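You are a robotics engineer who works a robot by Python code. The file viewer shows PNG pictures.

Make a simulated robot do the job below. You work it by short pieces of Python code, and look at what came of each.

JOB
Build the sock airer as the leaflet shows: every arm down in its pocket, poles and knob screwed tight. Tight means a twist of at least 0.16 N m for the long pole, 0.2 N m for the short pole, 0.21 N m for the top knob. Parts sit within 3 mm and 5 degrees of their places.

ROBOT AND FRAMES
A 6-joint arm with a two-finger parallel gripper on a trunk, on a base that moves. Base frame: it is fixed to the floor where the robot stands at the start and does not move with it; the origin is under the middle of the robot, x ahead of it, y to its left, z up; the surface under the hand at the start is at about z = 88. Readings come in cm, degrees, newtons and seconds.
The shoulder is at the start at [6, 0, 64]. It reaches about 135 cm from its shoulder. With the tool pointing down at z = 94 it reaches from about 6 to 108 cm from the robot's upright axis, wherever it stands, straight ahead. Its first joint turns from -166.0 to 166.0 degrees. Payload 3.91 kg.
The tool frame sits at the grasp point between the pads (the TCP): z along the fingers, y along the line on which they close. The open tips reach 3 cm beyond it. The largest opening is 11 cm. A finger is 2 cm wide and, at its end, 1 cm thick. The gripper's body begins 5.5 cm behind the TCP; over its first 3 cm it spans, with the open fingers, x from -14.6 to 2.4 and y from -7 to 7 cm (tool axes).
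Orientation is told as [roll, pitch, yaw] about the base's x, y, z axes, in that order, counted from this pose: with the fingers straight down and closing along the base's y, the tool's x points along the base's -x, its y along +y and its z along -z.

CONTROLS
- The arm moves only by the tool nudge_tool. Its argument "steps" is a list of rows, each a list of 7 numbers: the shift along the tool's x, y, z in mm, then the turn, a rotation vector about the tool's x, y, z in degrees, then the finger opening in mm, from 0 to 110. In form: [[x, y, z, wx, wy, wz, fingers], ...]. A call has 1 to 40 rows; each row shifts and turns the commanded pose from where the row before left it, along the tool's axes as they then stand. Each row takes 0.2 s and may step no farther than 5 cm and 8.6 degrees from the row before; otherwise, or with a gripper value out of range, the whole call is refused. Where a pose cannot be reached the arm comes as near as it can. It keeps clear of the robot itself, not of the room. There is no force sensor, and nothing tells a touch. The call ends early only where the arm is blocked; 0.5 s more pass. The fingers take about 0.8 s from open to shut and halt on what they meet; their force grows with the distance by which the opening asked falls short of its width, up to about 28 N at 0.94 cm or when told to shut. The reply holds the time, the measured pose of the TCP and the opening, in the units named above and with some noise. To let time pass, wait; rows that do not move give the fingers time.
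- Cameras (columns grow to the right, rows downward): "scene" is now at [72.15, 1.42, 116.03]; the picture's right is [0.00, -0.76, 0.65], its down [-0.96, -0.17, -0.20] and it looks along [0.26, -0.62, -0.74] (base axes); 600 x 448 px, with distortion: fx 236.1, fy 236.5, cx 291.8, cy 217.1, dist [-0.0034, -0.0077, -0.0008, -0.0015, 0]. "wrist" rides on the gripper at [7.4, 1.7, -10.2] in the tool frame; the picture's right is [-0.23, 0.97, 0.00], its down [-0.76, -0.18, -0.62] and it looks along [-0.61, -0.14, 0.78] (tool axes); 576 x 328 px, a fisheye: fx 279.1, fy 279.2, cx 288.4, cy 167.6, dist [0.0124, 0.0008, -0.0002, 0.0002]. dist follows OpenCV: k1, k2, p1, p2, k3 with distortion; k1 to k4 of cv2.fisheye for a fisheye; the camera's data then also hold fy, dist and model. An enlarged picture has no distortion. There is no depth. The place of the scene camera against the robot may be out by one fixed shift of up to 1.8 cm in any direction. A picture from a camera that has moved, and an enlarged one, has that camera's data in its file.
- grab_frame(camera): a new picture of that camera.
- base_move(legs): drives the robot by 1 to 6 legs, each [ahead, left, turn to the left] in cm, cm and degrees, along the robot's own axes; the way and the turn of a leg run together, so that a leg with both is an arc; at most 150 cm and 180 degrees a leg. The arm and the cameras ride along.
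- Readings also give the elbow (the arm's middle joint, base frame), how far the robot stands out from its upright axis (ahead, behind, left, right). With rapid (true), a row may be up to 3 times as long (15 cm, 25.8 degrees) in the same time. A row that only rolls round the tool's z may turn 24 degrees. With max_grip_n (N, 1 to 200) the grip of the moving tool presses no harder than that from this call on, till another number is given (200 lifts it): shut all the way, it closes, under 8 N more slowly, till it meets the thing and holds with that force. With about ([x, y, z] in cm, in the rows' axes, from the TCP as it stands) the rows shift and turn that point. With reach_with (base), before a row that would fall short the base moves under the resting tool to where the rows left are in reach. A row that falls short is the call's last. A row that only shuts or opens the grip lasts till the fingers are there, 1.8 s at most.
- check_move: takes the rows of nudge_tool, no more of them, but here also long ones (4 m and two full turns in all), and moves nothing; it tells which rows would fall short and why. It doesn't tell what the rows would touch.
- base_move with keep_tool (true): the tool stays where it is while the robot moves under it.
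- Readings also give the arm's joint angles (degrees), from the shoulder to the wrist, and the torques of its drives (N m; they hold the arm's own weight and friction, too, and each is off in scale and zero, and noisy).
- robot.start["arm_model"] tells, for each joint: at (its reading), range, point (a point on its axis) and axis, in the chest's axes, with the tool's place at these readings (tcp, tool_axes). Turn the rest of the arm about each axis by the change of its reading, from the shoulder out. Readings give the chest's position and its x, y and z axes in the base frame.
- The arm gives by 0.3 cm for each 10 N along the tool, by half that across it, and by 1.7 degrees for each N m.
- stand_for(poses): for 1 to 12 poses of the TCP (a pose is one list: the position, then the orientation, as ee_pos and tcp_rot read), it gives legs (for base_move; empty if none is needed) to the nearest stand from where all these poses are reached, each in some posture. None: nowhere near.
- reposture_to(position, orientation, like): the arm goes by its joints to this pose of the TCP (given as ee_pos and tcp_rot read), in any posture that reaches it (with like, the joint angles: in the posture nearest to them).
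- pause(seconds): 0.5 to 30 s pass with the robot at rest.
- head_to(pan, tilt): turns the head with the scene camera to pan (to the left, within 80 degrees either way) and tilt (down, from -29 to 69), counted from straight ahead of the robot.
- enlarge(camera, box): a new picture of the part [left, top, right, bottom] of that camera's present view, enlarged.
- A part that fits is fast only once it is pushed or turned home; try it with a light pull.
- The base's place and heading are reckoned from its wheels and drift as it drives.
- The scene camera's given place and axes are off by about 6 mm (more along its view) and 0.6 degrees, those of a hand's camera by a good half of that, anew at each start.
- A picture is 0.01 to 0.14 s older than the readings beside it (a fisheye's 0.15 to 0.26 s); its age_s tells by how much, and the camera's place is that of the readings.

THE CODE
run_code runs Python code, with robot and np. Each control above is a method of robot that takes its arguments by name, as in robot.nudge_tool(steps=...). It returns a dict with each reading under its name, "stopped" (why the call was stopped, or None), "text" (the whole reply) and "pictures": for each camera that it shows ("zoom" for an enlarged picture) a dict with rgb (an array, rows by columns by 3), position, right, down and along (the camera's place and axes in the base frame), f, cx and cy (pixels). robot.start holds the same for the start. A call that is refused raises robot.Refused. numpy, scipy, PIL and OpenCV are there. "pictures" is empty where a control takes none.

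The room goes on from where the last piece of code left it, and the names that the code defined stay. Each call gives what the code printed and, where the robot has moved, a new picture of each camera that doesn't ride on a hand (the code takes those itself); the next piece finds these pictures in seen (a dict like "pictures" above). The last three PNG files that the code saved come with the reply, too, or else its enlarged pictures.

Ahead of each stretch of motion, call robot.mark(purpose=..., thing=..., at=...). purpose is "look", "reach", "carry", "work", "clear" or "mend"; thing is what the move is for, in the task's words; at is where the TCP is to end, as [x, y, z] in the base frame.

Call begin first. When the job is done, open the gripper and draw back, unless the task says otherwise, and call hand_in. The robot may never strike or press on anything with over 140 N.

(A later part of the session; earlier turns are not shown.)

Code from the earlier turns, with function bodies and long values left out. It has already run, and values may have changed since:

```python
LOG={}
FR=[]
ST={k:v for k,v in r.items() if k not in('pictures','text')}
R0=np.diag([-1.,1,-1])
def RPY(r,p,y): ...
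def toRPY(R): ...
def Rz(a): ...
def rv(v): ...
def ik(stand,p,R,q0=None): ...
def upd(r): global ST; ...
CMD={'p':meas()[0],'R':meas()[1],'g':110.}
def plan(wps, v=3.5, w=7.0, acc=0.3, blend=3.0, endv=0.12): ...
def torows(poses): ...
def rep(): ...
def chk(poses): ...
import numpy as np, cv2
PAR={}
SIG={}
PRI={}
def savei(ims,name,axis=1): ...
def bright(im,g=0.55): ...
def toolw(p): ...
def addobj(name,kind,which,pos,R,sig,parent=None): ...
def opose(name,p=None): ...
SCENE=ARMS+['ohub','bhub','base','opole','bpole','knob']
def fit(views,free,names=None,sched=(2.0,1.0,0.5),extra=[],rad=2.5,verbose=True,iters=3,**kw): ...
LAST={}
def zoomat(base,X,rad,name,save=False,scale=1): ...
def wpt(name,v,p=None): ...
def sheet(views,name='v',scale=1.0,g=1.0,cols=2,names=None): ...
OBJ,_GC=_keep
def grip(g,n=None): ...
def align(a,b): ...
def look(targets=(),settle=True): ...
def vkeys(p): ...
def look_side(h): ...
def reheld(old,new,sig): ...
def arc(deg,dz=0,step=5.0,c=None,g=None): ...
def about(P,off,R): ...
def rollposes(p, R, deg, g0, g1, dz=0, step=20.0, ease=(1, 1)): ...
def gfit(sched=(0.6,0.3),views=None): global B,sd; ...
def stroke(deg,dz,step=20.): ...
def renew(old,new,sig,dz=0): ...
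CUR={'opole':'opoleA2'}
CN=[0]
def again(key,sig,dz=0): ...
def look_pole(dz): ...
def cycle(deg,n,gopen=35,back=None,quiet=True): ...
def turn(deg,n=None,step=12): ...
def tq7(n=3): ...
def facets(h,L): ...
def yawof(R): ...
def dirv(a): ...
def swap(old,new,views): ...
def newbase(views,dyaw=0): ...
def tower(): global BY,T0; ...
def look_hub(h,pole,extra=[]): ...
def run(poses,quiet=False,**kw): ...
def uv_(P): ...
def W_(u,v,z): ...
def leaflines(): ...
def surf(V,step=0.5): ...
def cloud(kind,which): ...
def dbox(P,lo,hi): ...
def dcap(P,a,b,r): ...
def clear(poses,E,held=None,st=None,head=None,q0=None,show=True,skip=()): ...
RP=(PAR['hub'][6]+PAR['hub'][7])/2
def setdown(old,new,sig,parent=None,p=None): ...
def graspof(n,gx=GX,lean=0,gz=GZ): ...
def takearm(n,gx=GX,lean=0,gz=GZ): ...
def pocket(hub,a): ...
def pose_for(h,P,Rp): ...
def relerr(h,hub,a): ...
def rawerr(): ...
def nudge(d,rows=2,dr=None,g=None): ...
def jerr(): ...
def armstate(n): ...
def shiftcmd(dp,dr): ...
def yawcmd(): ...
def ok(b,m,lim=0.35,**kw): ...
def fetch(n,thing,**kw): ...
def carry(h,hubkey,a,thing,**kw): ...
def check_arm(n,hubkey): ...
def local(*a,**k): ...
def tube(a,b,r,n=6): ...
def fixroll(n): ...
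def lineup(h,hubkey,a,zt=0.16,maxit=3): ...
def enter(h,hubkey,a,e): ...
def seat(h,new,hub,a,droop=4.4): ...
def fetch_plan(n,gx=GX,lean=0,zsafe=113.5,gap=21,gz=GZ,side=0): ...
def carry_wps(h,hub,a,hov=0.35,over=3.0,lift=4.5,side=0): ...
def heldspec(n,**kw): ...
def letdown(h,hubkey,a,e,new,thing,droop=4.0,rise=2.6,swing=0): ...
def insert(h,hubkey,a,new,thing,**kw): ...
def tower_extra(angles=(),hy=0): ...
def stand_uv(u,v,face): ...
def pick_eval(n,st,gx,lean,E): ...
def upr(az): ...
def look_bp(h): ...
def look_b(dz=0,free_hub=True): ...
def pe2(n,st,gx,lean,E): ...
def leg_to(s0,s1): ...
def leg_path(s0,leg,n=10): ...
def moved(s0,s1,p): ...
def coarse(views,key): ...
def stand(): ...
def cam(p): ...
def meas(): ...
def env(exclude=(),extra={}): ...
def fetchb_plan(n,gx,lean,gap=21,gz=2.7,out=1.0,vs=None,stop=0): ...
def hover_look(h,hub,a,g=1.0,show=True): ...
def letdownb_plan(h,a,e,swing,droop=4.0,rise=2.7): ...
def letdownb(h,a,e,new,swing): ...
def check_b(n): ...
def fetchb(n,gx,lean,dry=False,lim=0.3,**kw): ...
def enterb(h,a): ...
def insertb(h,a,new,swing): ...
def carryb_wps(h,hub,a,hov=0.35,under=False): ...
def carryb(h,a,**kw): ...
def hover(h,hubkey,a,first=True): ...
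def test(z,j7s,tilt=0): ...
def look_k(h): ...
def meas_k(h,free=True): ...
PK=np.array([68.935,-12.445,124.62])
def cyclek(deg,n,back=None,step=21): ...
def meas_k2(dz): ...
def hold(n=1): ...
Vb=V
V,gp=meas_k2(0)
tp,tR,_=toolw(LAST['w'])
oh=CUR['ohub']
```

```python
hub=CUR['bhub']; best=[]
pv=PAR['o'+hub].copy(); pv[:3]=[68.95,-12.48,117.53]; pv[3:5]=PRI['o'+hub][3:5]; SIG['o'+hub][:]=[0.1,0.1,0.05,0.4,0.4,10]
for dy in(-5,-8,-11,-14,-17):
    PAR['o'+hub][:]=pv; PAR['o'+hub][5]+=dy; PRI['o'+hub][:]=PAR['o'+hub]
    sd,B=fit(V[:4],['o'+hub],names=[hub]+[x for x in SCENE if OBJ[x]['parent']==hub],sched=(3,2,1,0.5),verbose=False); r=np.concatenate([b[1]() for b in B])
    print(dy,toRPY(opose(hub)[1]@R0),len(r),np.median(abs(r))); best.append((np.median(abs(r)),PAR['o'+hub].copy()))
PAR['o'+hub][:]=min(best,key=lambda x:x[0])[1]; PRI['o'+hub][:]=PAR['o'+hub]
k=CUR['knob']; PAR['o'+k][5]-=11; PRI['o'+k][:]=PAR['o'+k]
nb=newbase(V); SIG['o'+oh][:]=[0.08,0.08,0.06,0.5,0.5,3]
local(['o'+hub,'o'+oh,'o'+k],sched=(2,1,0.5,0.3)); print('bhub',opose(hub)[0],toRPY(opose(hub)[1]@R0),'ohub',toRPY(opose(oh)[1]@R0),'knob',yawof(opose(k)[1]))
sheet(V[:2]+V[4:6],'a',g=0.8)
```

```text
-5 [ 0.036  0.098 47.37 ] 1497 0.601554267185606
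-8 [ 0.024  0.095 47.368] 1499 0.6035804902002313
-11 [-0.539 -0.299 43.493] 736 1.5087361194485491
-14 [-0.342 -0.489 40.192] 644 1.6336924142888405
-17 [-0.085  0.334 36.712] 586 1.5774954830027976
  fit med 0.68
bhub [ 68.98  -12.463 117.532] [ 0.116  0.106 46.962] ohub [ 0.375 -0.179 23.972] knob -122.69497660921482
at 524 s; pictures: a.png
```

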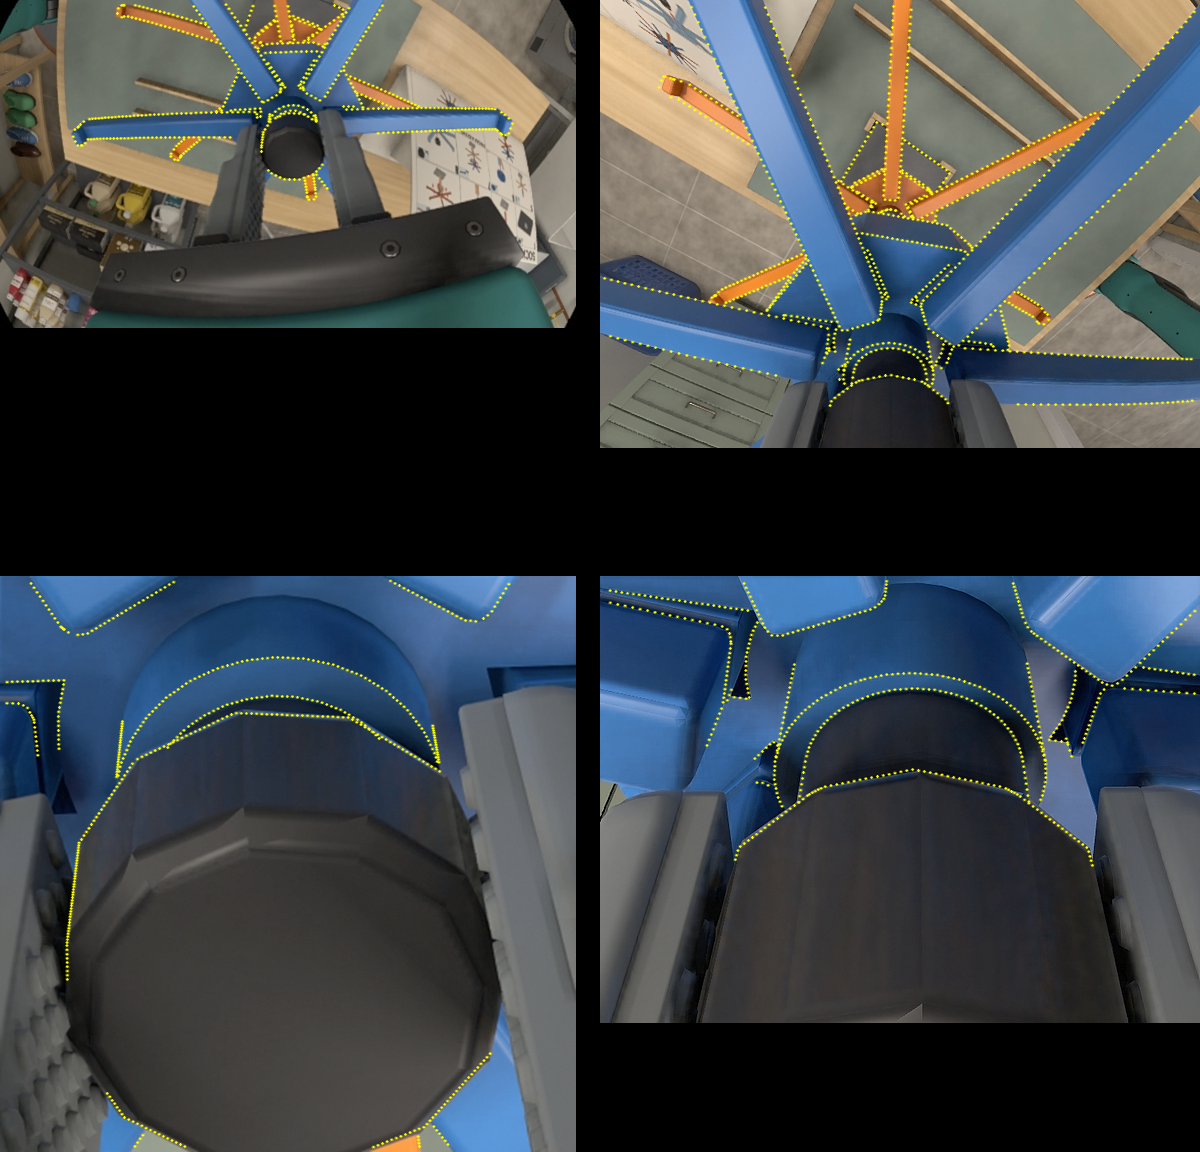

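```python
print(ST['joint torques'],ST['joint angles'])
arms=[x for x in SCENE if OBJ[x]['parent']==hub]; print([(x,round(yawof(opose(x)[1]),1)) for x in arms])
yo=yawof(opose(oh)[1]); yb_=yawof(opose(hub)[1]); need=(yo+30-yb_+30)%60-30; print('need',need)
an=min(arms,key=lambda x:abs(yawof(opose(x)[1])+133)); ya=yawof(opose(an)[1]); print(an,ya)
C=opose(hub)[0].copy(); AT=ya+need+2.3; RR=6.3
zbar=wpt(an,[RR-RP,0,0.58])[2]; print('bar centre z',zbar)
raw=np.array([0.06,-0.05,0.12])
pt=np.array([*(C+dirv(AT)*RR)[:2],zbar+2.3])-raw; Rt=RPY(0,0,AT+180)
p0=CMD['p'].copy(); R0c=CMD['R'].copy()
c0=dict(CMD); CMD['g']=46; CMD['p']=p0+[0,0,0.15]
ps=[(p0+[0,0,0.15],R0c,46)]+plan([(p0+[0,0,0.25]+dirv(-142)*1.2,RPY(0,0,40),46),(np.array([pt[0],pt[1],p0[2]+0.25]),Rt,46),(pt,Rt,44,1.0)],w=8,blend=1.2,v=2.5); CMD.update(c0)
b,m,q=clear(ps,env()); chk(ps); print([clear([x],env(),show=False)[0]['finger'][:2] for x in ps])
```

```text
[2.74, -43.99, 0.36, -19.5, -0.85, 0.03, 0.39] [0.2, 17.4, 0.0, 48.7, 0.1, 113.6, 64.6]
[('bP5', np.float64(-73.4)), ('bP6', np.float64(-13.1)), ('bP4', np.float64(-133.3)), ('bP3', np.float64(166.6)), ('bP2', np.float64(106.9)), ('bP1', np.float64(47.2))]
need 7.010043636816462
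bP4 -133.3232955808608
bar centre z 120.20564665674276
Traceback (most recent call last):
  File "code166", line 12, in <module>
    b,m,q=clear(ps,env()); chk(ps); print([clear([x],env(),show=False)[0]['finger'][:2] for x in ps])
          ~~~~~^^^^^^^^^^
  File "code11", line 33, in ik
    r=least_squares(f,np.array(q0,float)[IDX],method='lm'); q=np.zeros(7); q[IDX]=r.x
  File "code11", line 31, in f
    q=np.zeros(7); q[IDX]=x; pp,RR,_=fk(q)
                                     ~~^^^
  File "code11", line 18, in fk
    a=AX[i]/np.linalg.norm(AX[i]); Ri=rv(a*(q[i]-AT[i])); ti=PT[i]-Ri@PT[i]
                                                 ~~^^^
IndexError: invalid index to scalar variable.
at 524 s; pictures: none, as the robot has not moved
```

```python
ATG=float(AT); AT=np.array(robot.start['arm_model']['at'],float)
print(ik(stand(),CMD['p'],CMD['R'],ST['joint angles'])[0].round(1),ST['joint angles'])
b,m,q=clear(ps,env()); chk(ps); print([clear([x],env(),show=False)[0]['finger'][:2] for x in ps]); print(pt,ATG)
```

```text
[ -0.1  18.7   0.   47.9  -0.  113.8  65.1] [0.2, 17.4, 0.0, 48.7, 0.1, 113.6, 64.6]
n 9 joint margin 1.0 [ -0.  19.  48.  -0. 114.  65.] ikerr 0.00 {'finger': (0.5, 'bP4', 8), 'palm': (4.9, 'knob_23', 8), 'head': (4.2, 'knob_23', 8)}
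every row is in reach
[(0.6, 'knob_23'), (0.7, 'knob_23'), (0.7, 'knob_23'), (0.8, 'bP3'), (1.1, 'bP5'), (1.3, 'bP4'), (0.7, 'bP4'), (0.5, 'bP4'), (0.5, 'bP4')]
[ 65.396 -17.635 122.386] -124.01325194404433
at 524 s; pictures: scene
```

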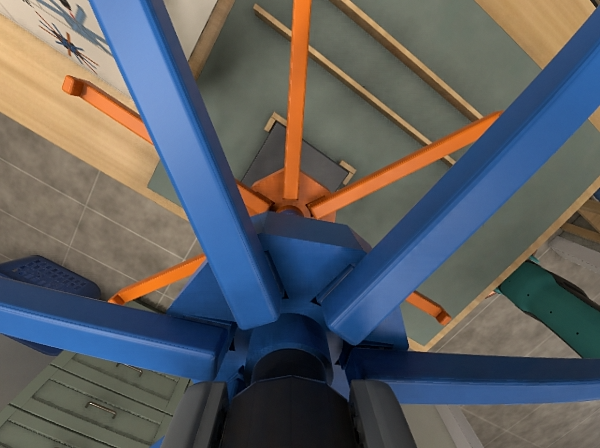

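```python
robot.mark(purpose='mend',thing='blue hub',at=list(map(float,pt)))
def meas_tiers(dy=0,save=True):
    hub=CUR['bhub']; oh=CUR['ohub']; t=opose(hub)[0]
    V=look([(t+[0,0,3],4.8),(wpt(oh,[0,0,2]),7),(wpt(CUR['base'],[0,0,1]),7.5,'s')])
    pv=PAR['o'+hub].copy(); best=[]; nm=[hub]+[x for x in SCENE if OBJ[x]['parent']==hub]
    local(names=[x for x in SCENE if x not in nm and x!=CUR['knob']],sched=(2,1,0.5))
    for d in np.atleast_1d(dy):
        PAR['o'+hub][:]=pv; PAR['o'+hub][5]+=d; PRI['o'+hub][:]=PAR['o'+hub]
        sd,B=fit(V,['o'+hub],names=nm,sched=(3,2,1,0.5),verbose=False); r=np.concatenate([b[1]() for b in B]); best.append((np.median(abs(r)),PAR['o'+hub].copy()))
    PAR['o'+hub][:]=min(best,key=lambda x:x[0])[1]; PRI['o'+hub][:]=PAR['o'+hub]; PRI['o'+oh][:]=PAR['o'+oh]
    local(['o'+hub,'o'+oh],sched=(1,0.5,0.3)); a,b=toRPY(opose(hub)[1]@R0),toRPY(opose(oh)[1]@R0); print('bhub',opose(hub)[0],a,'ohub',b,'offset %.1f'%((a[2]-b[2])%60)); return V
if run(ps,max_grip_n=200):
    V=meas_tiers(); rawerr(); V0=V
    tp,tR,_=toolw(LAST['w']); print('bar in tool',tR.T@(wpt(an,[RR-RP,0,0.58])-tp))
    sheet(V[:4],'a',g=0.8)
```

```text
t 526.1 p [ 65.487 -17.683 122.587] rpy [0.0, 0.2, 54.7] gap 4.45 | meas-cmd [ 0.091 -0.047  0.201] [-0.168  0.108  0.024] | q [-3.1, 10.4, 0.0, 60.9, 0.1, 108.6, 39.7] tq [1.08, -34.54, -0.01, -19.0, -0.14, -0.35, 0.16]
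  fit med 0.85
  fit med 0.70
bhub [ 69.003 -12.475 117.497] [-0.291 -0.076 46.746] ohub [-0.092  0.372 23.869] offset 22.9
raw err [ 0.124 -0.117  0.211] [-0.042 -0.074 -0.029]
bar in tool [-0.009  1.133  2.445]
at 527 s; pictures: scene, a.png
```

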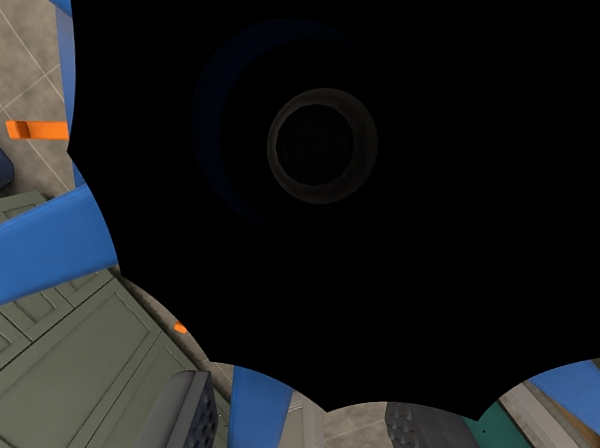

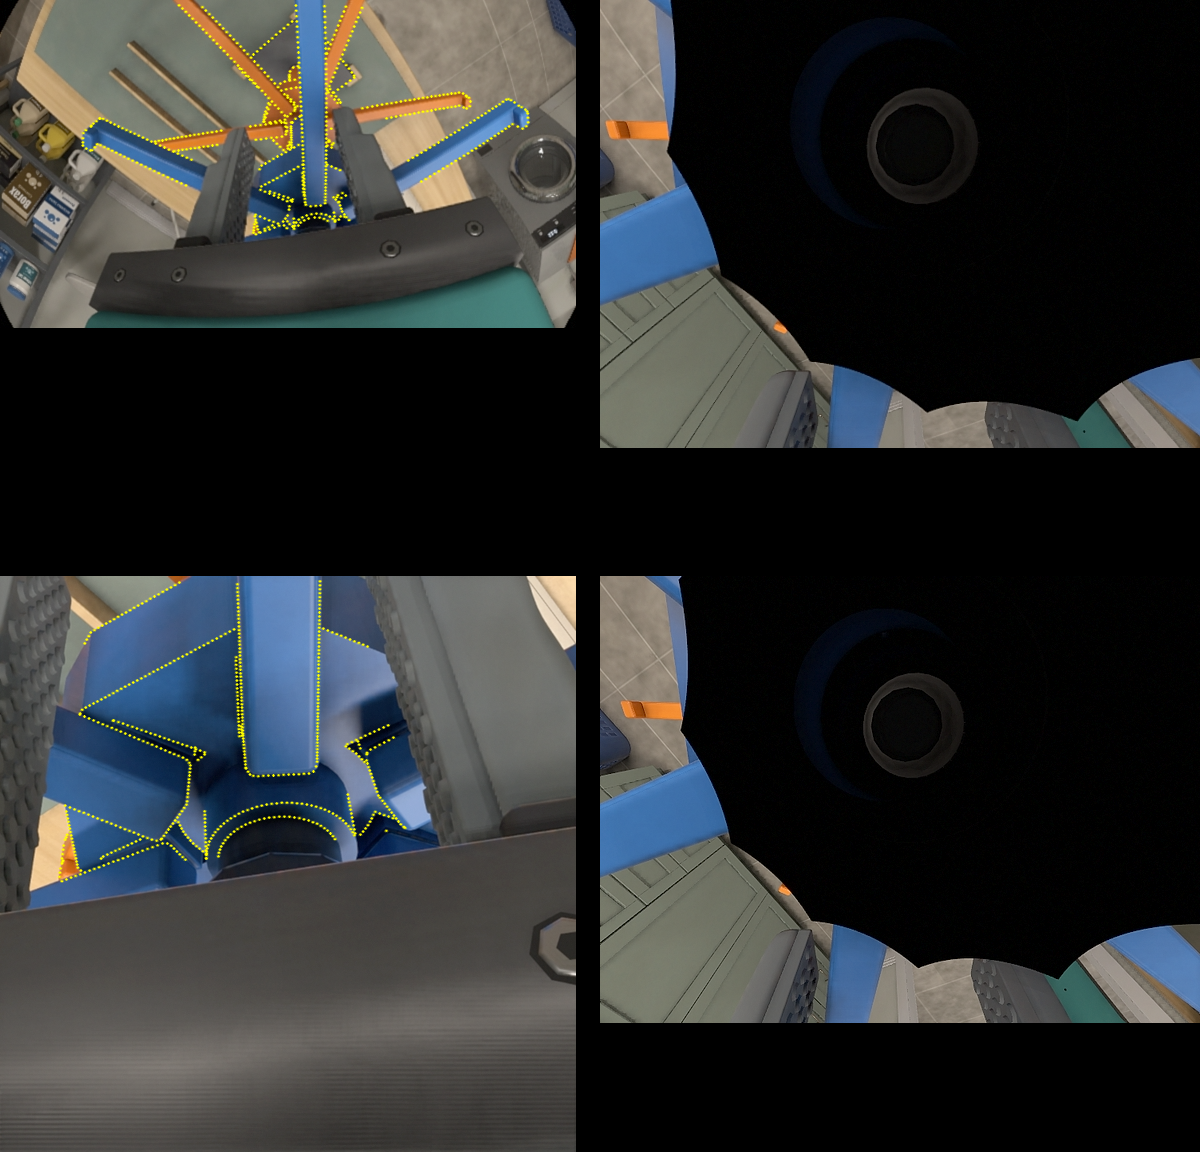

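```python
grip(0,1.5)
def meas_tiers(dy=0):
    hub=CUR['bhub']; oh=CUR['ohub']; t=opose(hub)[0]
    V=look([(t+[0,0,3],4.8,'w'),(wpt(oh,[0,0,2]),7,'w')]); V[:]=[v for v in V if v['cam']=='wrist']
    pv=PAR['o'+hub].copy(); best=[]; nm=[hub]+[x for x in SCENE if OBJ[x]['parent']==hub and x!=an]
    local(names=[x for x in SCENE if x not in nm and x not in(CUR['knob'],an)],sched=(2,1,0.5))
    for d in np.atleast_1d(dy):
        PAR['o'+hub][:]=pv; PAR['o'+hub][5]+=d; PRI['o'+hub][:]=PAR['o'+hub]
        sd,B=fit(V,['o'+hub],names=nm,sched=(3,2,1,0.5),verbose=False); r=np.concatenate([b[1]() for b in B]); best.append((np.median(abs(r)),PAR['o'+hub].copy())); print(d,round(yawof(opose(hub)[1]),2),round(best[-1][0],2),len(r))
    PAR['o'+hub][:]=min(best,key=lambda x:x[0])[1]; PRI['o'+hub][:]=PAR['o'+hub]
    a,b=toRPY(opose(hub)[1]@R0),toRPY(opose(oh)[1]@R0); print('bhub',opose(hub)[0],a,'ohub',b,'offset %.1f'%((a[2]-b[2])%60)); return V
V=meas_tiers((0,2,4,6,8)); rep(); sheet(V[:3],'a',g=0.8,cols=3)
```

```text
t 531.8 p [ 65.34  -17.816 122.607] rpy [0.2, -0.1, 54.7] gap 2.61 | meas-cmd [-0.056 -0.181  0.221] [0.193 0.106 0.024] | q [-3.1, 10.2, 0.0, 61.1, 0.2, 108.3, 39.8] tq [2.44, -33.91, 0.31, -19.02, -0.41, -0.05, 0.06]
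  fit med 1.30
0 48.48 0.7 250
2 48.49 0.59 244
4 48.44 0.56 242
6 52.01 1.48 166
8 52.15 1.44 164
bhub [ 68.954 -12.414 117.581] [ 0.148  0.084 48.443] ohub [-0.092  0.372 23.869] offset 24.6
t 532.6 p [ 65.34  -17.816 122.607] rpy [0.2, -0.1, 54.7] gap 2.61 | meas-cmd [-0.056 -0.181  0.221] [0.193 0.106 0.024] | q [-3.1, 10.2, 0.0, 61.1, 0.2, 108.3, 39.8] tq [2.42, -34.69, -0.33, -18.41, -0.5, -0.09, 0.19]
at 535 s; pictures: scene, a.png
```

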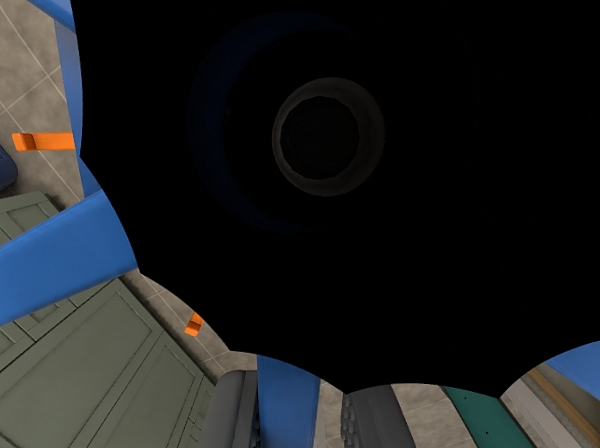

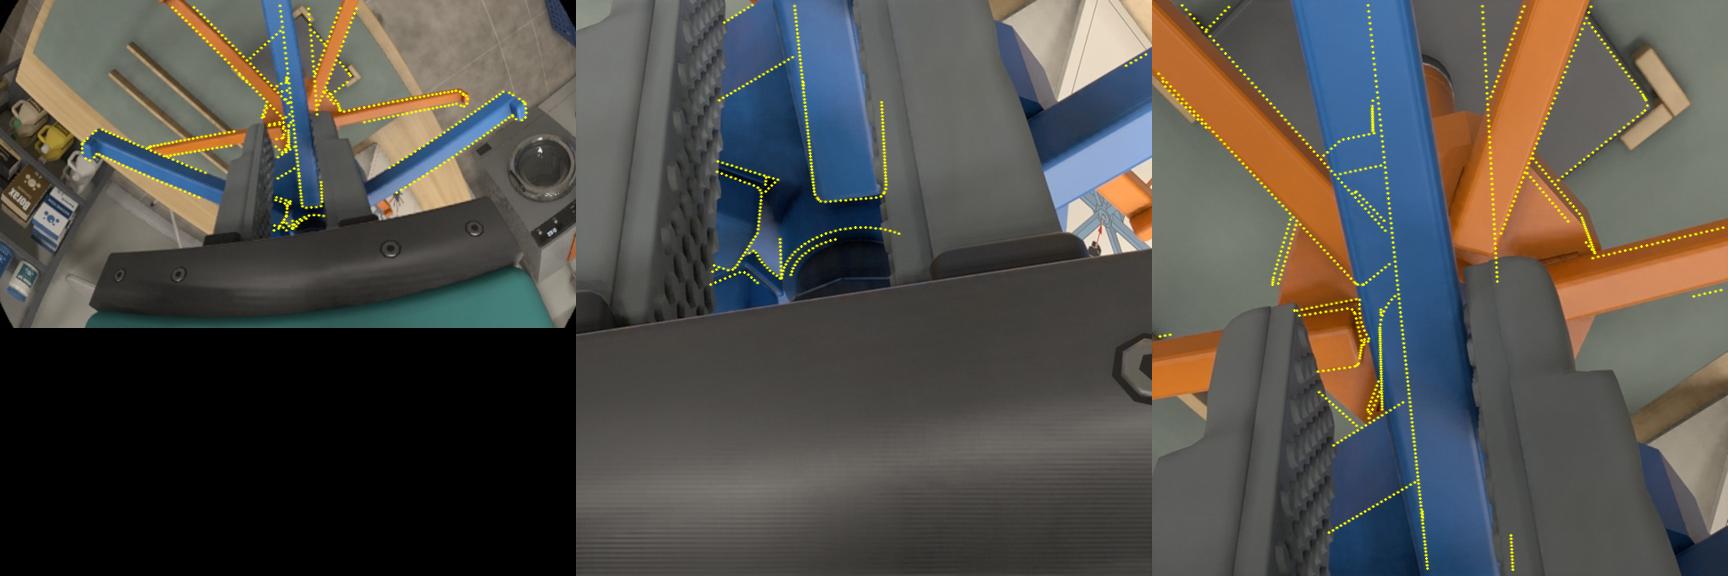

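```python
p0=CMD['p'].copy(); R0c=CMD['R'].copy(); Rk=RPY(0,0,43.0)
c0=dict(CMD); CMD['g']=46
ps=[(p0,R0c,46)]+plan([(np.array([p0[0],p0[1],PK[2]+0.1]),R0c,46,1.0),(PK+dirv(-128)*1.5+[0,0,0.1],RPY(0,0,47),46),(PK,Rk,42)],w=8,blend=1.2,v=2.5); CMD.update(c0)
b,m,q=clear(ps,env()); print([clear([x],env(),show=False)[0]['finger'][:2] for x in ps])
robot.mark(purpose='mend',thing='top knob',at=list(map(float,PK)))
def meas_all(dh=(0,),dk=(0,),do=(0,),show=True):
    hub=CUR['bhub']; oh=CUR['ohub']; k=CUR['knob']; bs=CUR['base']; t=opose(hub)[0]
    V=look([(t+[0,0,3],4.8),(t+[0,0,4.4],2.2),(wpt(oh,[0,0,2]),7),(wpt(bs,[0,0,1]),8.5)])
    for key,ds,sg in((hub,dh,[0.1,0.1,0.05,0.4,0.4,10]),(oh,do,[0.08,0.08,0.05,0.4,0.4,5]),(k,dk,[0.06,0.06,0.05,0.3,0.3,10])):
        pv=PAR['o'+key].copy(); best=[]; nm=[key]+[x for x in SCENE if OBJ[x]['parent']==key]; SIG['o'+key][:]=sg
        for d in ds:
            PAR['o'+key][:]=pv; PAR['o'+key][5]+=d; PRI['o'+key][:]=PAR['o'+key]
            sd,B=fit(V,['o'+key],names=nm,sched=(3,2,1,0.5) if key!=k else (1.5,0.8,0.4),verbose=False); r=np.concatenate([b[1]() for b in B]); best.append((np.median(abs(r)),PAR['o'+key].copy()))
        PAR['o'+key][:]=min(best,key=lambda x:x[0])[1]; PRI['o'+key][:]=PAR['o'+key]
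    local(['o'+hub,'o'+oh,'o'+k],names=[x for x in SCENE if x not in(bs,)],sched=(1,0.5,0.3))
    PRI['o'+bs][:]=PAR['o'+bs]; sd,B=fit(V,['o'+bs],names=[bs],sched=(3,2,1,0.5),verbose=False)
    a,b=toRPY(opose(hub)[1]@R0),toRPY(opose(oh)[1]@R0); tp,tR,_=toolw(LAST['w']); yk=yawof(opose(k)[1]); th,Rh=opose(hub)
    print('bhub',th,a,'ohub',b,'offset %.1f'%((a[2]-b[2])%60),'plate',opose(bs)[0][:2],round(yawof(opose(bs)[1]),2),'knob %.1f'%yk,'rel tool %.1f'%((yk-toRPY(tR)[2])%30),'gap %.3f'%((Rh.T@(opose(k)[0]-th))[2]-PAR['hub'][2]-PAR['hub'][4]))
    if show: sheet(V[:2]+V[4:6],'a',g=0.8)
    return V
if run(ps,max_grip_n=200):
    V=meas_all(dh=(0,-1.5)); rawerr()
```

```text
n 8 joint margin 1.2 [ -0.  19.  48.  -0. 114.  50.] ikerr 0.00 {'finger': (0.5, 'knob_23', 7), 'palm': (4.9, 'knob_23', 0), 'head': (4.2, 'knob_23', 0)}
[(0.7, 'bP4'), (0.7, 'bP4'), (0.9, 'bP4'), (1.3, 'bP5'), (0.7, 'bP5'), (0.6, 'bP3'), (0.5, 'bP3'), (0.5, 'knob_23')]
t 538.5 p [ 68.98  -12.551 124.707] rpy [0.2, -0.2, 41.8] gap 4.17 | meas-cmd [ 0.045 -0.106  0.087] [ 0.281 -0.013  0.111] | q [0.1, 17.4, 0.0, 48.8, 0.0, 113.3, 49.3] tq [0.52, -41.13, 0.0, -18.97, -0.17, -0.38, 0.21]
  fit med 0.71
bhub [ 68.915 -12.466 117.492] [ 0.235  0.075 50.649] ohub [ 1.823  2.069 25.632] offset 25.0 plate [ 69.014 -12.366] -6.19 knob -122.2 rel tool 14.7 gap -0.013
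raw err [ 0.01  -0.108  0.069] [ 0.438 -0.018  0.131]
at 539 s; pictures: scene, a.png
```

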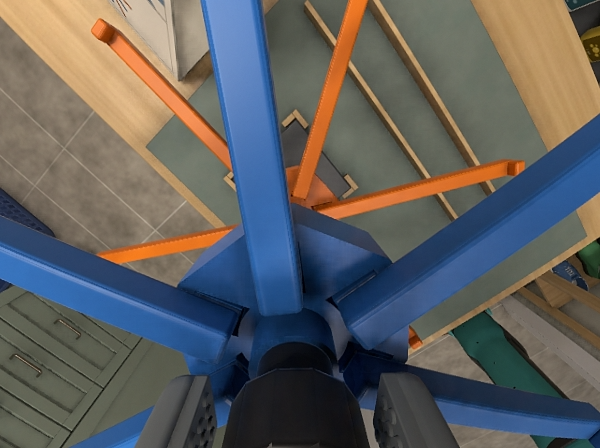

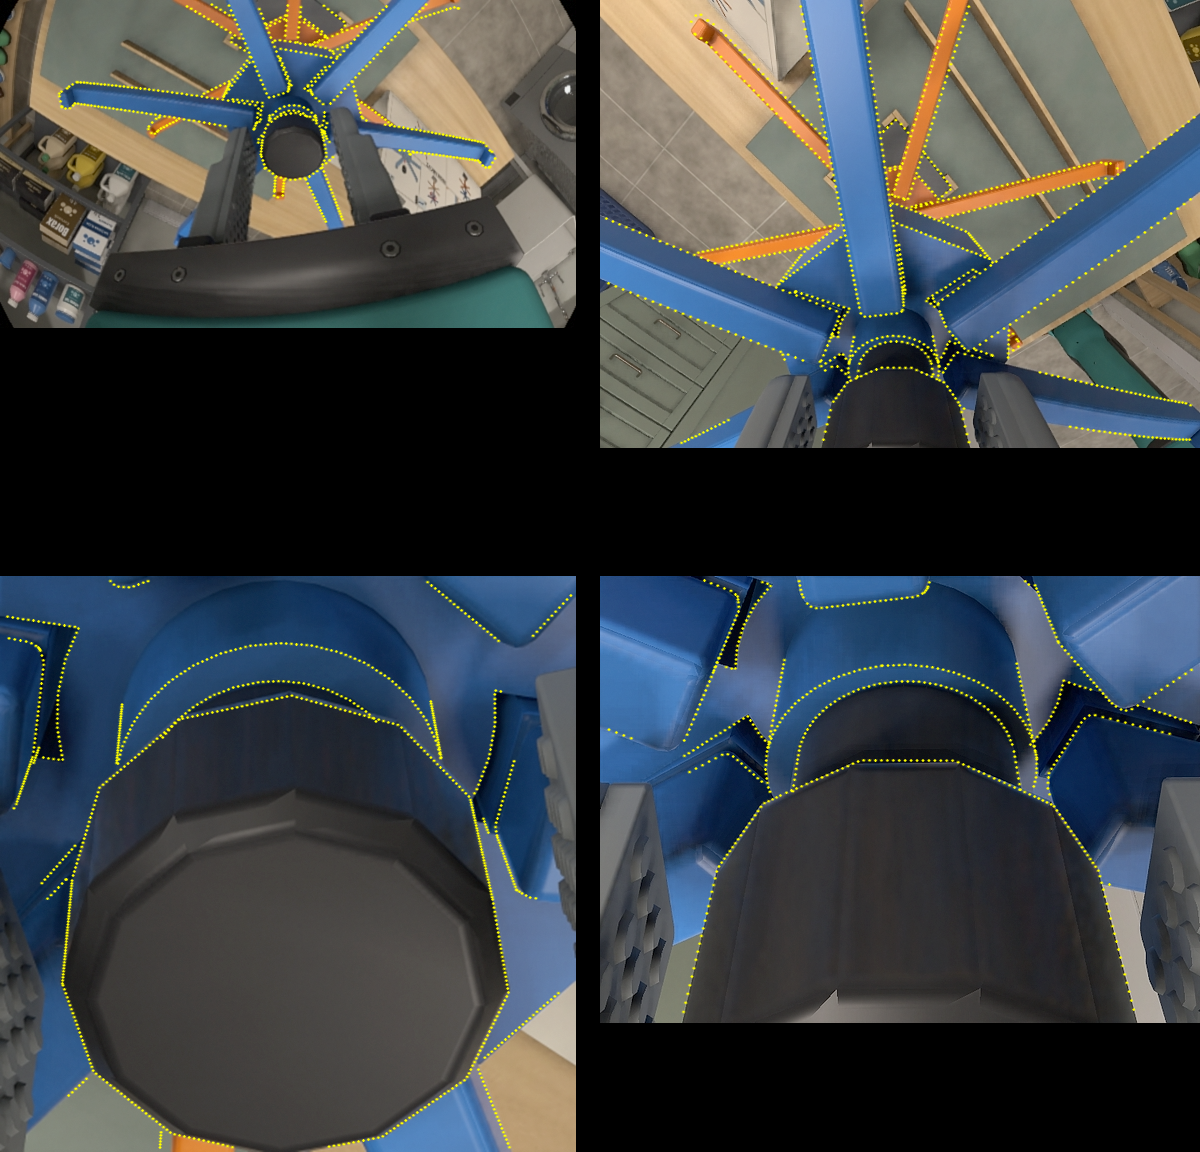

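```python
oh=CUR['ohub']; nm=[oh]+[x for x in SCENE if OBJ[x]['parent']==oh]; print(PAR['o'+oh],[ (x,np.round(PAR['o'+x][3:],1)) for x in nm[1:]])
for y in(-0.6,0.4,1.4,2.4,3.4):
    PAR['o'+oh][:]=[69.02,-12.43,104.57,0,0,0]; PAR['o'+oh][5]=y+24.0-yawof(OBJ[oh]['R']); PRI['o'+oh][:]=PAR['o'+oh]; SIG['o'+oh][:]=[0.08,0.08,0.05,0.3,0.3,3]
    sd,B=fit(V,['o'+oh],names=nm,sched=(2,1,0.5),verbose=False); r=np.concatenate([b[1]() for b in B]); print(y,opose(oh)[0],toRPY(opose(oh)[1]@R0),len(r),np.median(abs(r)))
z=[zoomat(V[1],wpt(x,[[6,0,0],[16,0,1]]),1.5,'Sz'+x) for x in nm[1:]]; z=[v for v in z if v is not None]
sheet([V[6],V[7],V[8],V[9]]+z[:2],'a',g=0.8,cols=3)
```

```text
[ 68.921 -12.338 104.677   1.025   2.395   1.857] [('oP1', array([-0. ,  0.5,  0. ])), ('oP3', array([-0.4,  0.4, -0.2])), ('oP2', array([-0. ,  0. ,  0.2])), ('oP5', array([ 0.6,  0.1, -0.4])), ('oP4', array([-0.3, -0.1,  0. ])), ('oP6', array([ 0.6, -0.9, -0.4]))]
-0.6 [ 68.971 -12.424 104.621] [ 0.349  0.669 23.929] 614 1.7859800376195538
0.4 [ 68.928 -12.376 104.758] [ 1.636  0.835 24.969] 778 1.6147830231284557
1.4 [ 68.954 -12.367 104.563] [-0.001  0.352 26.364] 1318 0.63391955976143
2.4 [ 68.954 -12.367 104.563] [-0.005  0.356 26.366] 1317 0.6527167383364513
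3.4 [ 68.954 -12.369 104.562] [-0.027  0.375 26.363] 1328 0.652185527532785
at 539 s; pictures: a.png
```

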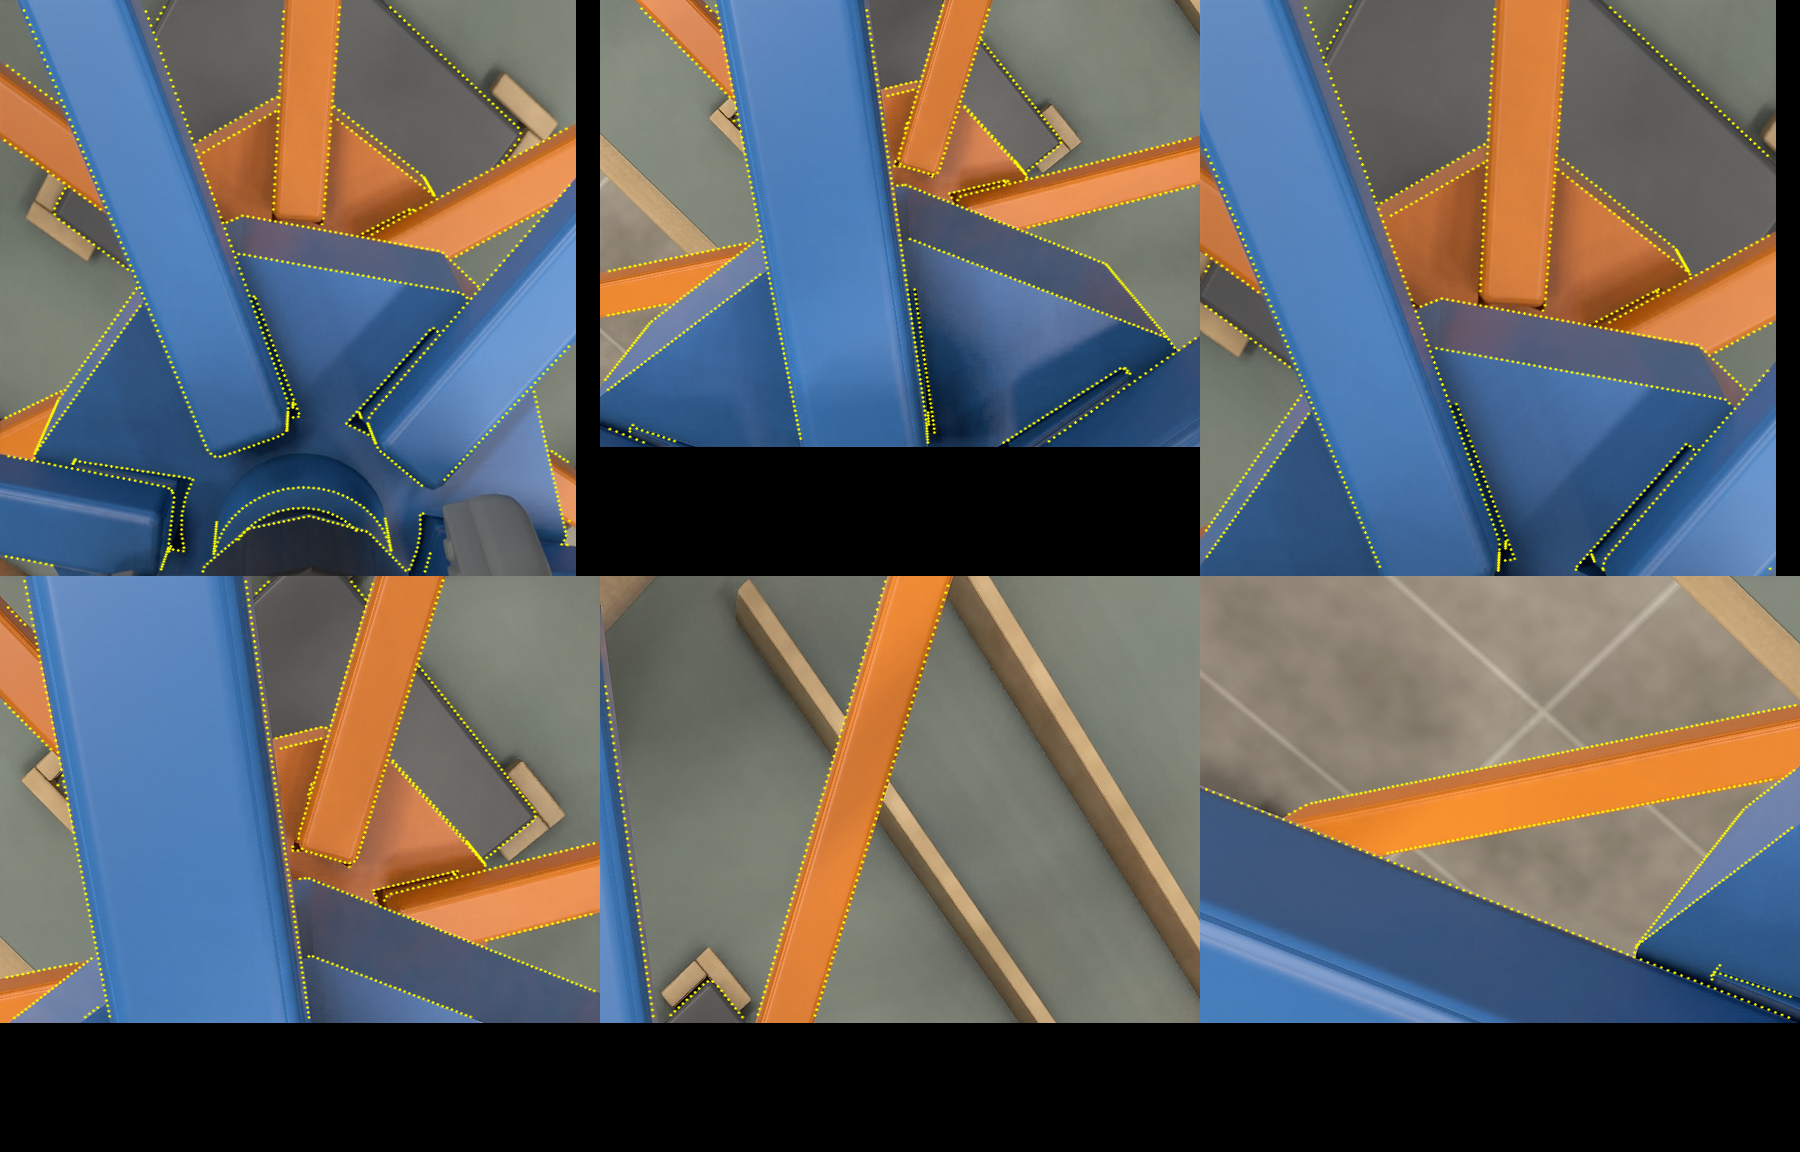

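```python
Vnow=V; bs=CUR['base']; k=CUR['knob']
def views_at(t): return [p for p in FR if abs(p['state']['t']-t)<0.05]
ts=sorted({p['state']['t'] for p in FR if p['state']['t']>515}); print(ts)
def fit_yaw(name,kind,views,y0s,pos,parent,sig,sched):
    out=[]
    for y in y0s:
        CN[0]+=1; nm=f'tmp{CN[0]}'; addobj(nm,kind,'',pos,Rz(y),sig,parent); old=[]
        for p in views:
            o=[x for x in p['objs'] if OBJ[x]['kind']==kind][0]; old.append(o); p['objs']=[nm if x==o else x for x in p['objs']]
        sd,B=fit(views,['o'+nm],names=[nm],sched=sched,verbose=False); r=np.concatenate([b[1]() for b in B]); out.append((round(float(np.median(abs(r))),2),len(r),round(float(yawof(opose(nm)[1])),2),opose(nm)[0].round(2).tolist()))
        for p,o in zip(views,old): p['objs']=[o if x==nm else x for x in p['objs']]
    print(name,sorted(out)[:3])
for t in (ts[1],ts[2],ts[-1]):
    vs=views_at(t); print(t,len(vs))
    fit_yaw('plate','base',vs,(-7.5,-6.3,-5,-3.8),[69.05,-12.45,0],'mat',[0.2,0.2,0,0,0,3],(1.5,0.8,0.4))
    fit_yaw('knob','knob',vs,(-126,-123,-120,-117) if t>522 else (-113,-110,-107),[69.0,-12.47,120.92],None,[0.08,0.08,0.05,0.3,0.3,6],(1.0,0.5,0.3))
za=[p for p in views_at(ts[2]) if p['name'].startswith('S') and p['name'].endswith('_3')]
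savei([bright(za[0]['rgb'],0.7),bright(Vnow[9]['rgb'],0.7)],'a')
```

```text
[517.6, 520.7, 523.7, 526.6, 532.6, 539.1]
520.7 9
plate [(0.49, 163, -5.78, [69.08, -12.48, 89.12]), (0.5, 165, -5.84, [69.08, -12.5, 89.12]), (0.96, 166, -5.02, [69.05, -12.46, 89.12])]
knob [(0.54, 542, -105.06, [69.01, -12.48, 120.93]), (0.57, 569, -104.37, [69.02, -12.48, 120.93]), (0.74, 499, -108.25, [69.02, -12.48, 120.92])]
523.7 9
plate [(0.56, 178, -6.07, [69.07, -12.49, 89.12]), (0.69, 173, -6.01, [69.07, -12.49, 89.12]), (0.71, 173, -6.0, [69.07, -12.49, 89.12])]
knob [(0.74, 572, -124.33, [69.06, -12.46, 120.92]), (0.79, 554, -123.71, [69.06, -12.46, 120.92]), (0.81, 548, -122.93, [69.06, -12.46, 120.92])]
539.1 16
plate [(0.27, 194, -6.2, [69.01, -12.37, 89.12]), (0.29, 194, -6.2, [69.01, -12.37, 89.12]), (0.5, 193, -6.36, [69.02, -12.36, 89.12])]
knob [(0.58, 859, -122.39, [69.0, -12.47, 120.89]), (0.59, 856, -122.6, [69.0, -12.47, 120.88]), (0.61, 857, -122.11, [69.0, -12.47, 120.89])]
at 539 s; pictures: a.png
```

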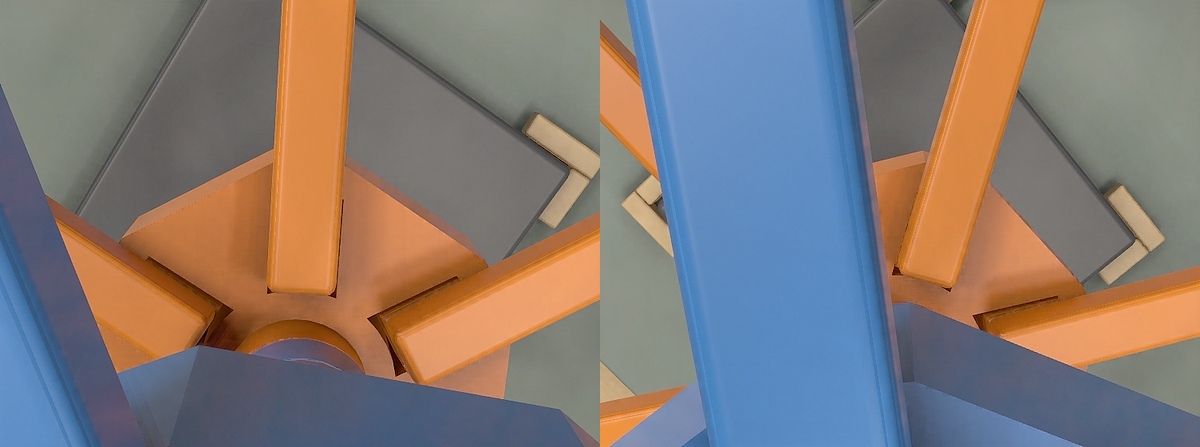

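```python
robot.mark(purpose='mend',thing='top knob',at=list(map(float,PK)))
grip(0,27)
turn(13,step=6); tqm=hold(1)
V=meas_all(dh=(0,-2,-4),do=(0,-1.5,-2.5),dk=(-1,-4,-8))
```

```text
t 539.6 p [ 69.    -12.531 124.707] rpy [0.2, -0.1, 41.8] gap 3.07 | meas-cmd [ 0.065 -0.086  0.087] [0.212 0.06  0.111] | q [0.2, 17.4, 0.0, 48.7, 0.1, 113.4, 49.3] tq [2.15, -40.13, -0.08, -18.0, -0.15, -0.48, 0.03]
j7 61.6 tq [3.07, -43.59, 0.35, -19.7, -0.87, 0.11, 0.5] gap 3.03 yaw lag 0.81
tq7 [0.5, 0.49] j7 61.9
  fit med 0.72
bhub [ 68.972 -12.501 117.463] [ 0.378  0.198 47.732] ohub [ 0.508 -0.109 24.092] offset 23.6 plate [ 69.041 -12.409] -6.25 knob -123.4 rel tool 26.1 gap -0.025
at 542 s; pictures: scene, a.png
```

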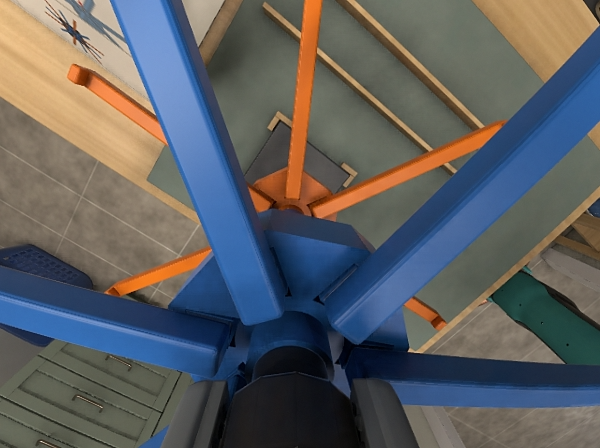

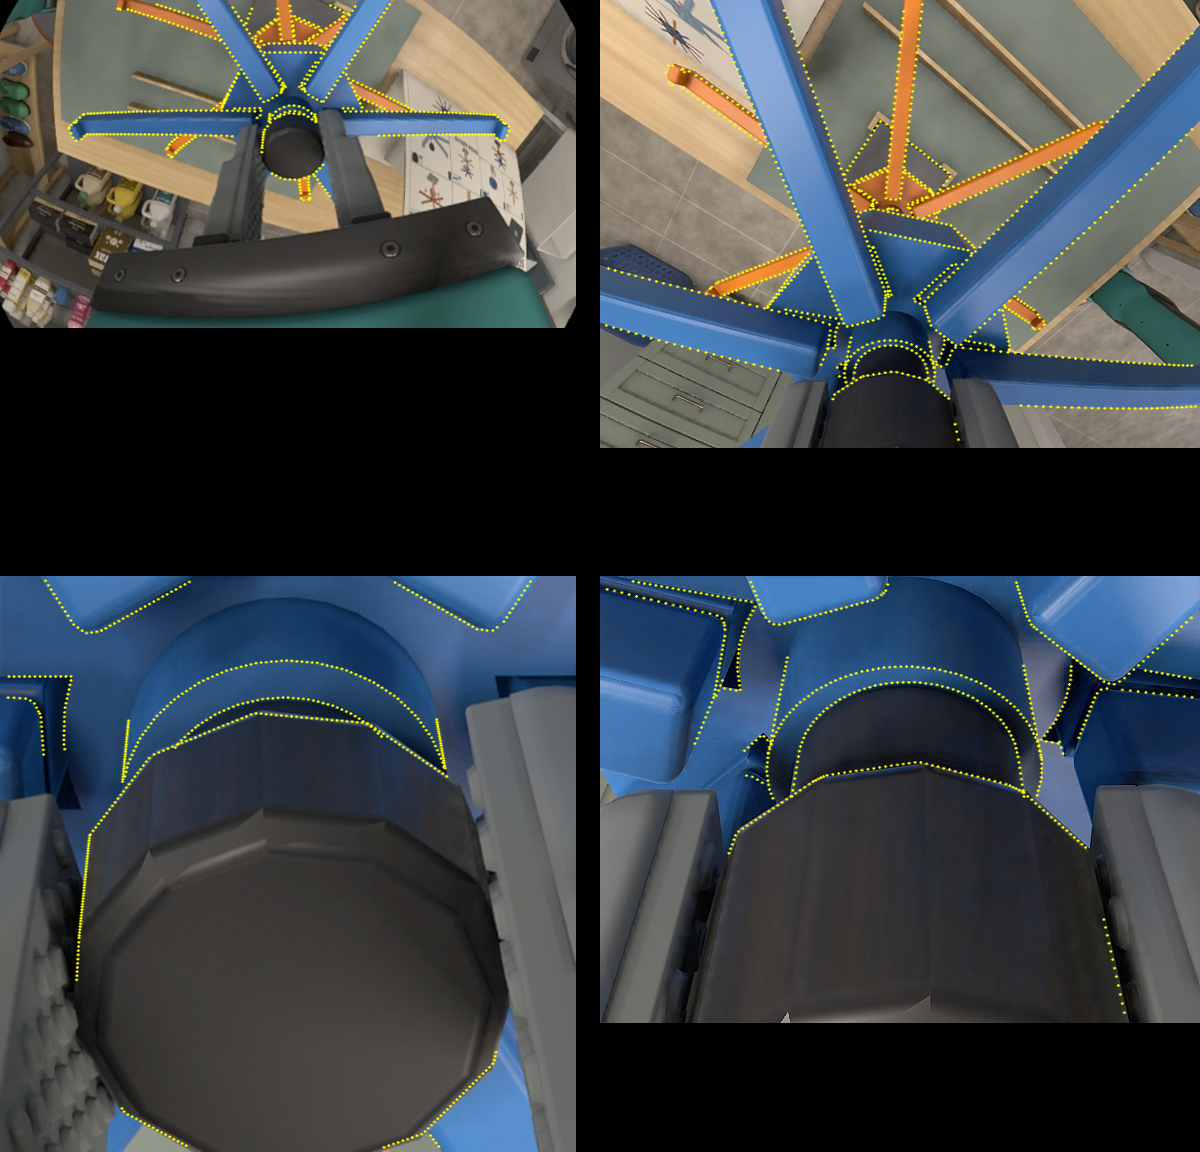

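```python
hub=CUR['bhub']; oh=CUR['ohub']
barms=[x for x in SCENE if OBJ[x]['parent']==hub]; oarms=[x for x in SCENE if OBJ[x]['parent']==oh]
Vx=list(V)
for x in barms+oarms:
    for b_ in V[:2]:
        z=zoomat(b_,wpt(x,[[3,0,0],[12 if x[0]=='b' else 16,0,1]]),1.3,b_['name']+'_'+x)
        if z is not None: Vx.append(z)
for x in barms+oarms: PRI['o'+x][:]=PAR['o'+x]
local(['o'+hub,'o'+oh]+['o'+x for x in barms+oarms],views=Vx,sched=(1.5,0.8,0.4))
for x in barms+oarms: armstate(x)
print(ST['joint torques'][6])
from PIL import Image as _I
lf=[k for k in LOG if 'leaf' in k.lower() or k.startswith('L')]; print(lf[:10])
z=zoomat(V[0],W_(6,30,103),14,'Wleaf'); savei([bright(z['rgb'],0.8)],'a')
```

```text
bP5 rel pocket [ 0.079 -0.027  0.148] [-0.375  4.882  0.02 ] world droop 5.1 yaw -72.6
bP6 rel pocket [ 0.07  -0.04   0.135] [ 0.151  4.933 -0.154] world droop 5.1 yaw -12.7
bP4 rel pocket [0.107 0.007 0.164] [-0.299  4.354 -0.016] world droop 4.3 yaw -132.6
bP3 rel pocket [ 0.082 -0.032  0.159] [ 1.005  4.989 -0.065] world droop 4.8 yaw 167.4
bP2 rel pocket [ 0.074 -0.035  0.147] [ 0.323  4.889 -0.016] world droop 4.7 yaw 107.5
bP1 rel pocket [0.102 0.017 0.168] [-0.892  4.733  0.04 ] world droop 4.7 yaw 47.5
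oP1 rel pocket [0.107 0.049 0.116] [ 0.55   4.674 -0.034] world droop 4.7 yaw 23.9
oP3 rel pocket [0.07  0.01  0.127] [ 0.451  4.796 -0.047] world droop 4.6 yaw 143.8
oP2 rel pocket [ 0.073 -0.013  0.085] [0.102 4.453 0.048] world droop 4.3 yaw 83.9
oP5 rel pocket [0.081 0.002 0.155] [-0.192  4.799  0.047] world droop 5.0 yaw -96.1
oP4 rel pocket [0.017 0.012 0.335] [ 0.37   4.28  -0.034] world droop 4.3 yaw -156.2
oP6 rel pocket [ 0.049 -0.025  0.116] [ 1.155  4.645 -0.02 ] world droop 4.8 yaw -36.1
0.49
[]
at 542 s; pictures: a.png
```

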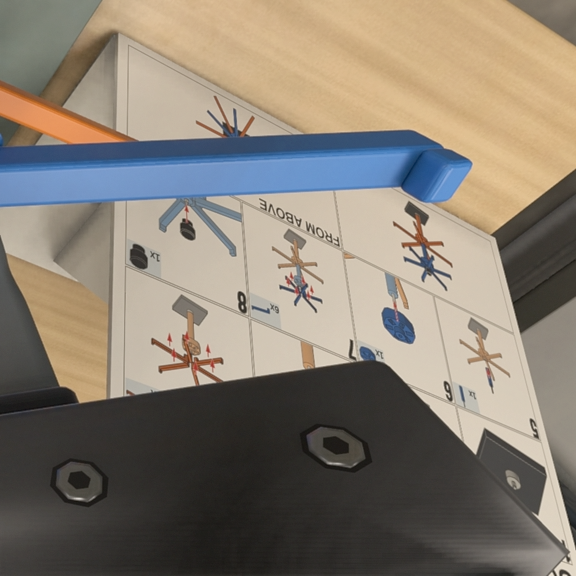

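```python
p0=CMD['p'].copy(); R0c=CMD['R'].copy(); s=stand()
pe=W_(-3,-29,133); Re=rv(dirv(s[2]-90)*24)@RPY(0,0,15)
c0=dict(CMD); CMD['g']=60
ps=[(p0,R0c,42),(p0+[0,0,0.1],R0c,60)]+plan([(p0+dirv(-135)*3.0+[0,0,1.3],rv(dirv(s[2]-90)*2.5)@RPY(0,0,30),72),(p0+dirv(-108)*10+[0,0,4.2],rv(dirv(s[2]-90)*10)@RPY(0,0,26),80),(pe,Re,80)],w=7,blend=2.5); CMD.update(c0)
b,m,q=clear(ps[1:],env()); tx=robot.check_move(steps=torows(ps))['text']; print(tx,[clear([x],env(),show=False)[0]['finger'][:2] for x in ps[:8]])
if ok(b,m,lim=0.4) and 'every row' in tx:
    robot.mark(purpose='clear',thing='top knob',at=list(map(float,pe)))
    run(ps,max_grip_n=200)
    V=look([(wpt(hub,[0,0,3]),6),(wpt(oh,[0,0,2]),6),(wpt(CUR['base'],[0,0,1]),8.5),(W_(0,0,110),22)])
    savei([cv2.resize(V[0]['rgb'],None,fx=2,fy=2)],'w'); print([v['name'] for v in V])
```

```text
n 14 joint margin 1.0 [ -0.  19.  48.  -0. 114.  63.] ikerr 0.00 {'finger': (0.8, 'bP2', 0)}
every row is in reach [(0.4, 'knob_23'), (0.8, 'bP2'), (1.0, 'bP5'), (1.6, 'knob_23'), (2.0, 'knob_23'), (3.8, 'knob_23'), (6.1, 'bP4'), (7.4, 'bP4')]
t 545.8 p [ 63.295 -41.279 132.968] rpy [23.7, -4.9, 12.8] gap 7.92 | meas-cmd [ 0.142 -0.241 -0.032] [0.161 0.188 0.179] | q [-11.1, -15.7, 0.0, 77.9, -4.3, 93.9, 87.3] tq [1.4, -6.11, -0.36, -17.75, -0.21, -0.74, 0.14]
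['W126', 'S126', 'W126_0', 'S126_0', 'W126_1', 'S126_1', 'W126_2', 'S126_2', 'W126_3', 'S126_3']
at 546 s; pictures: scene, w.png
```

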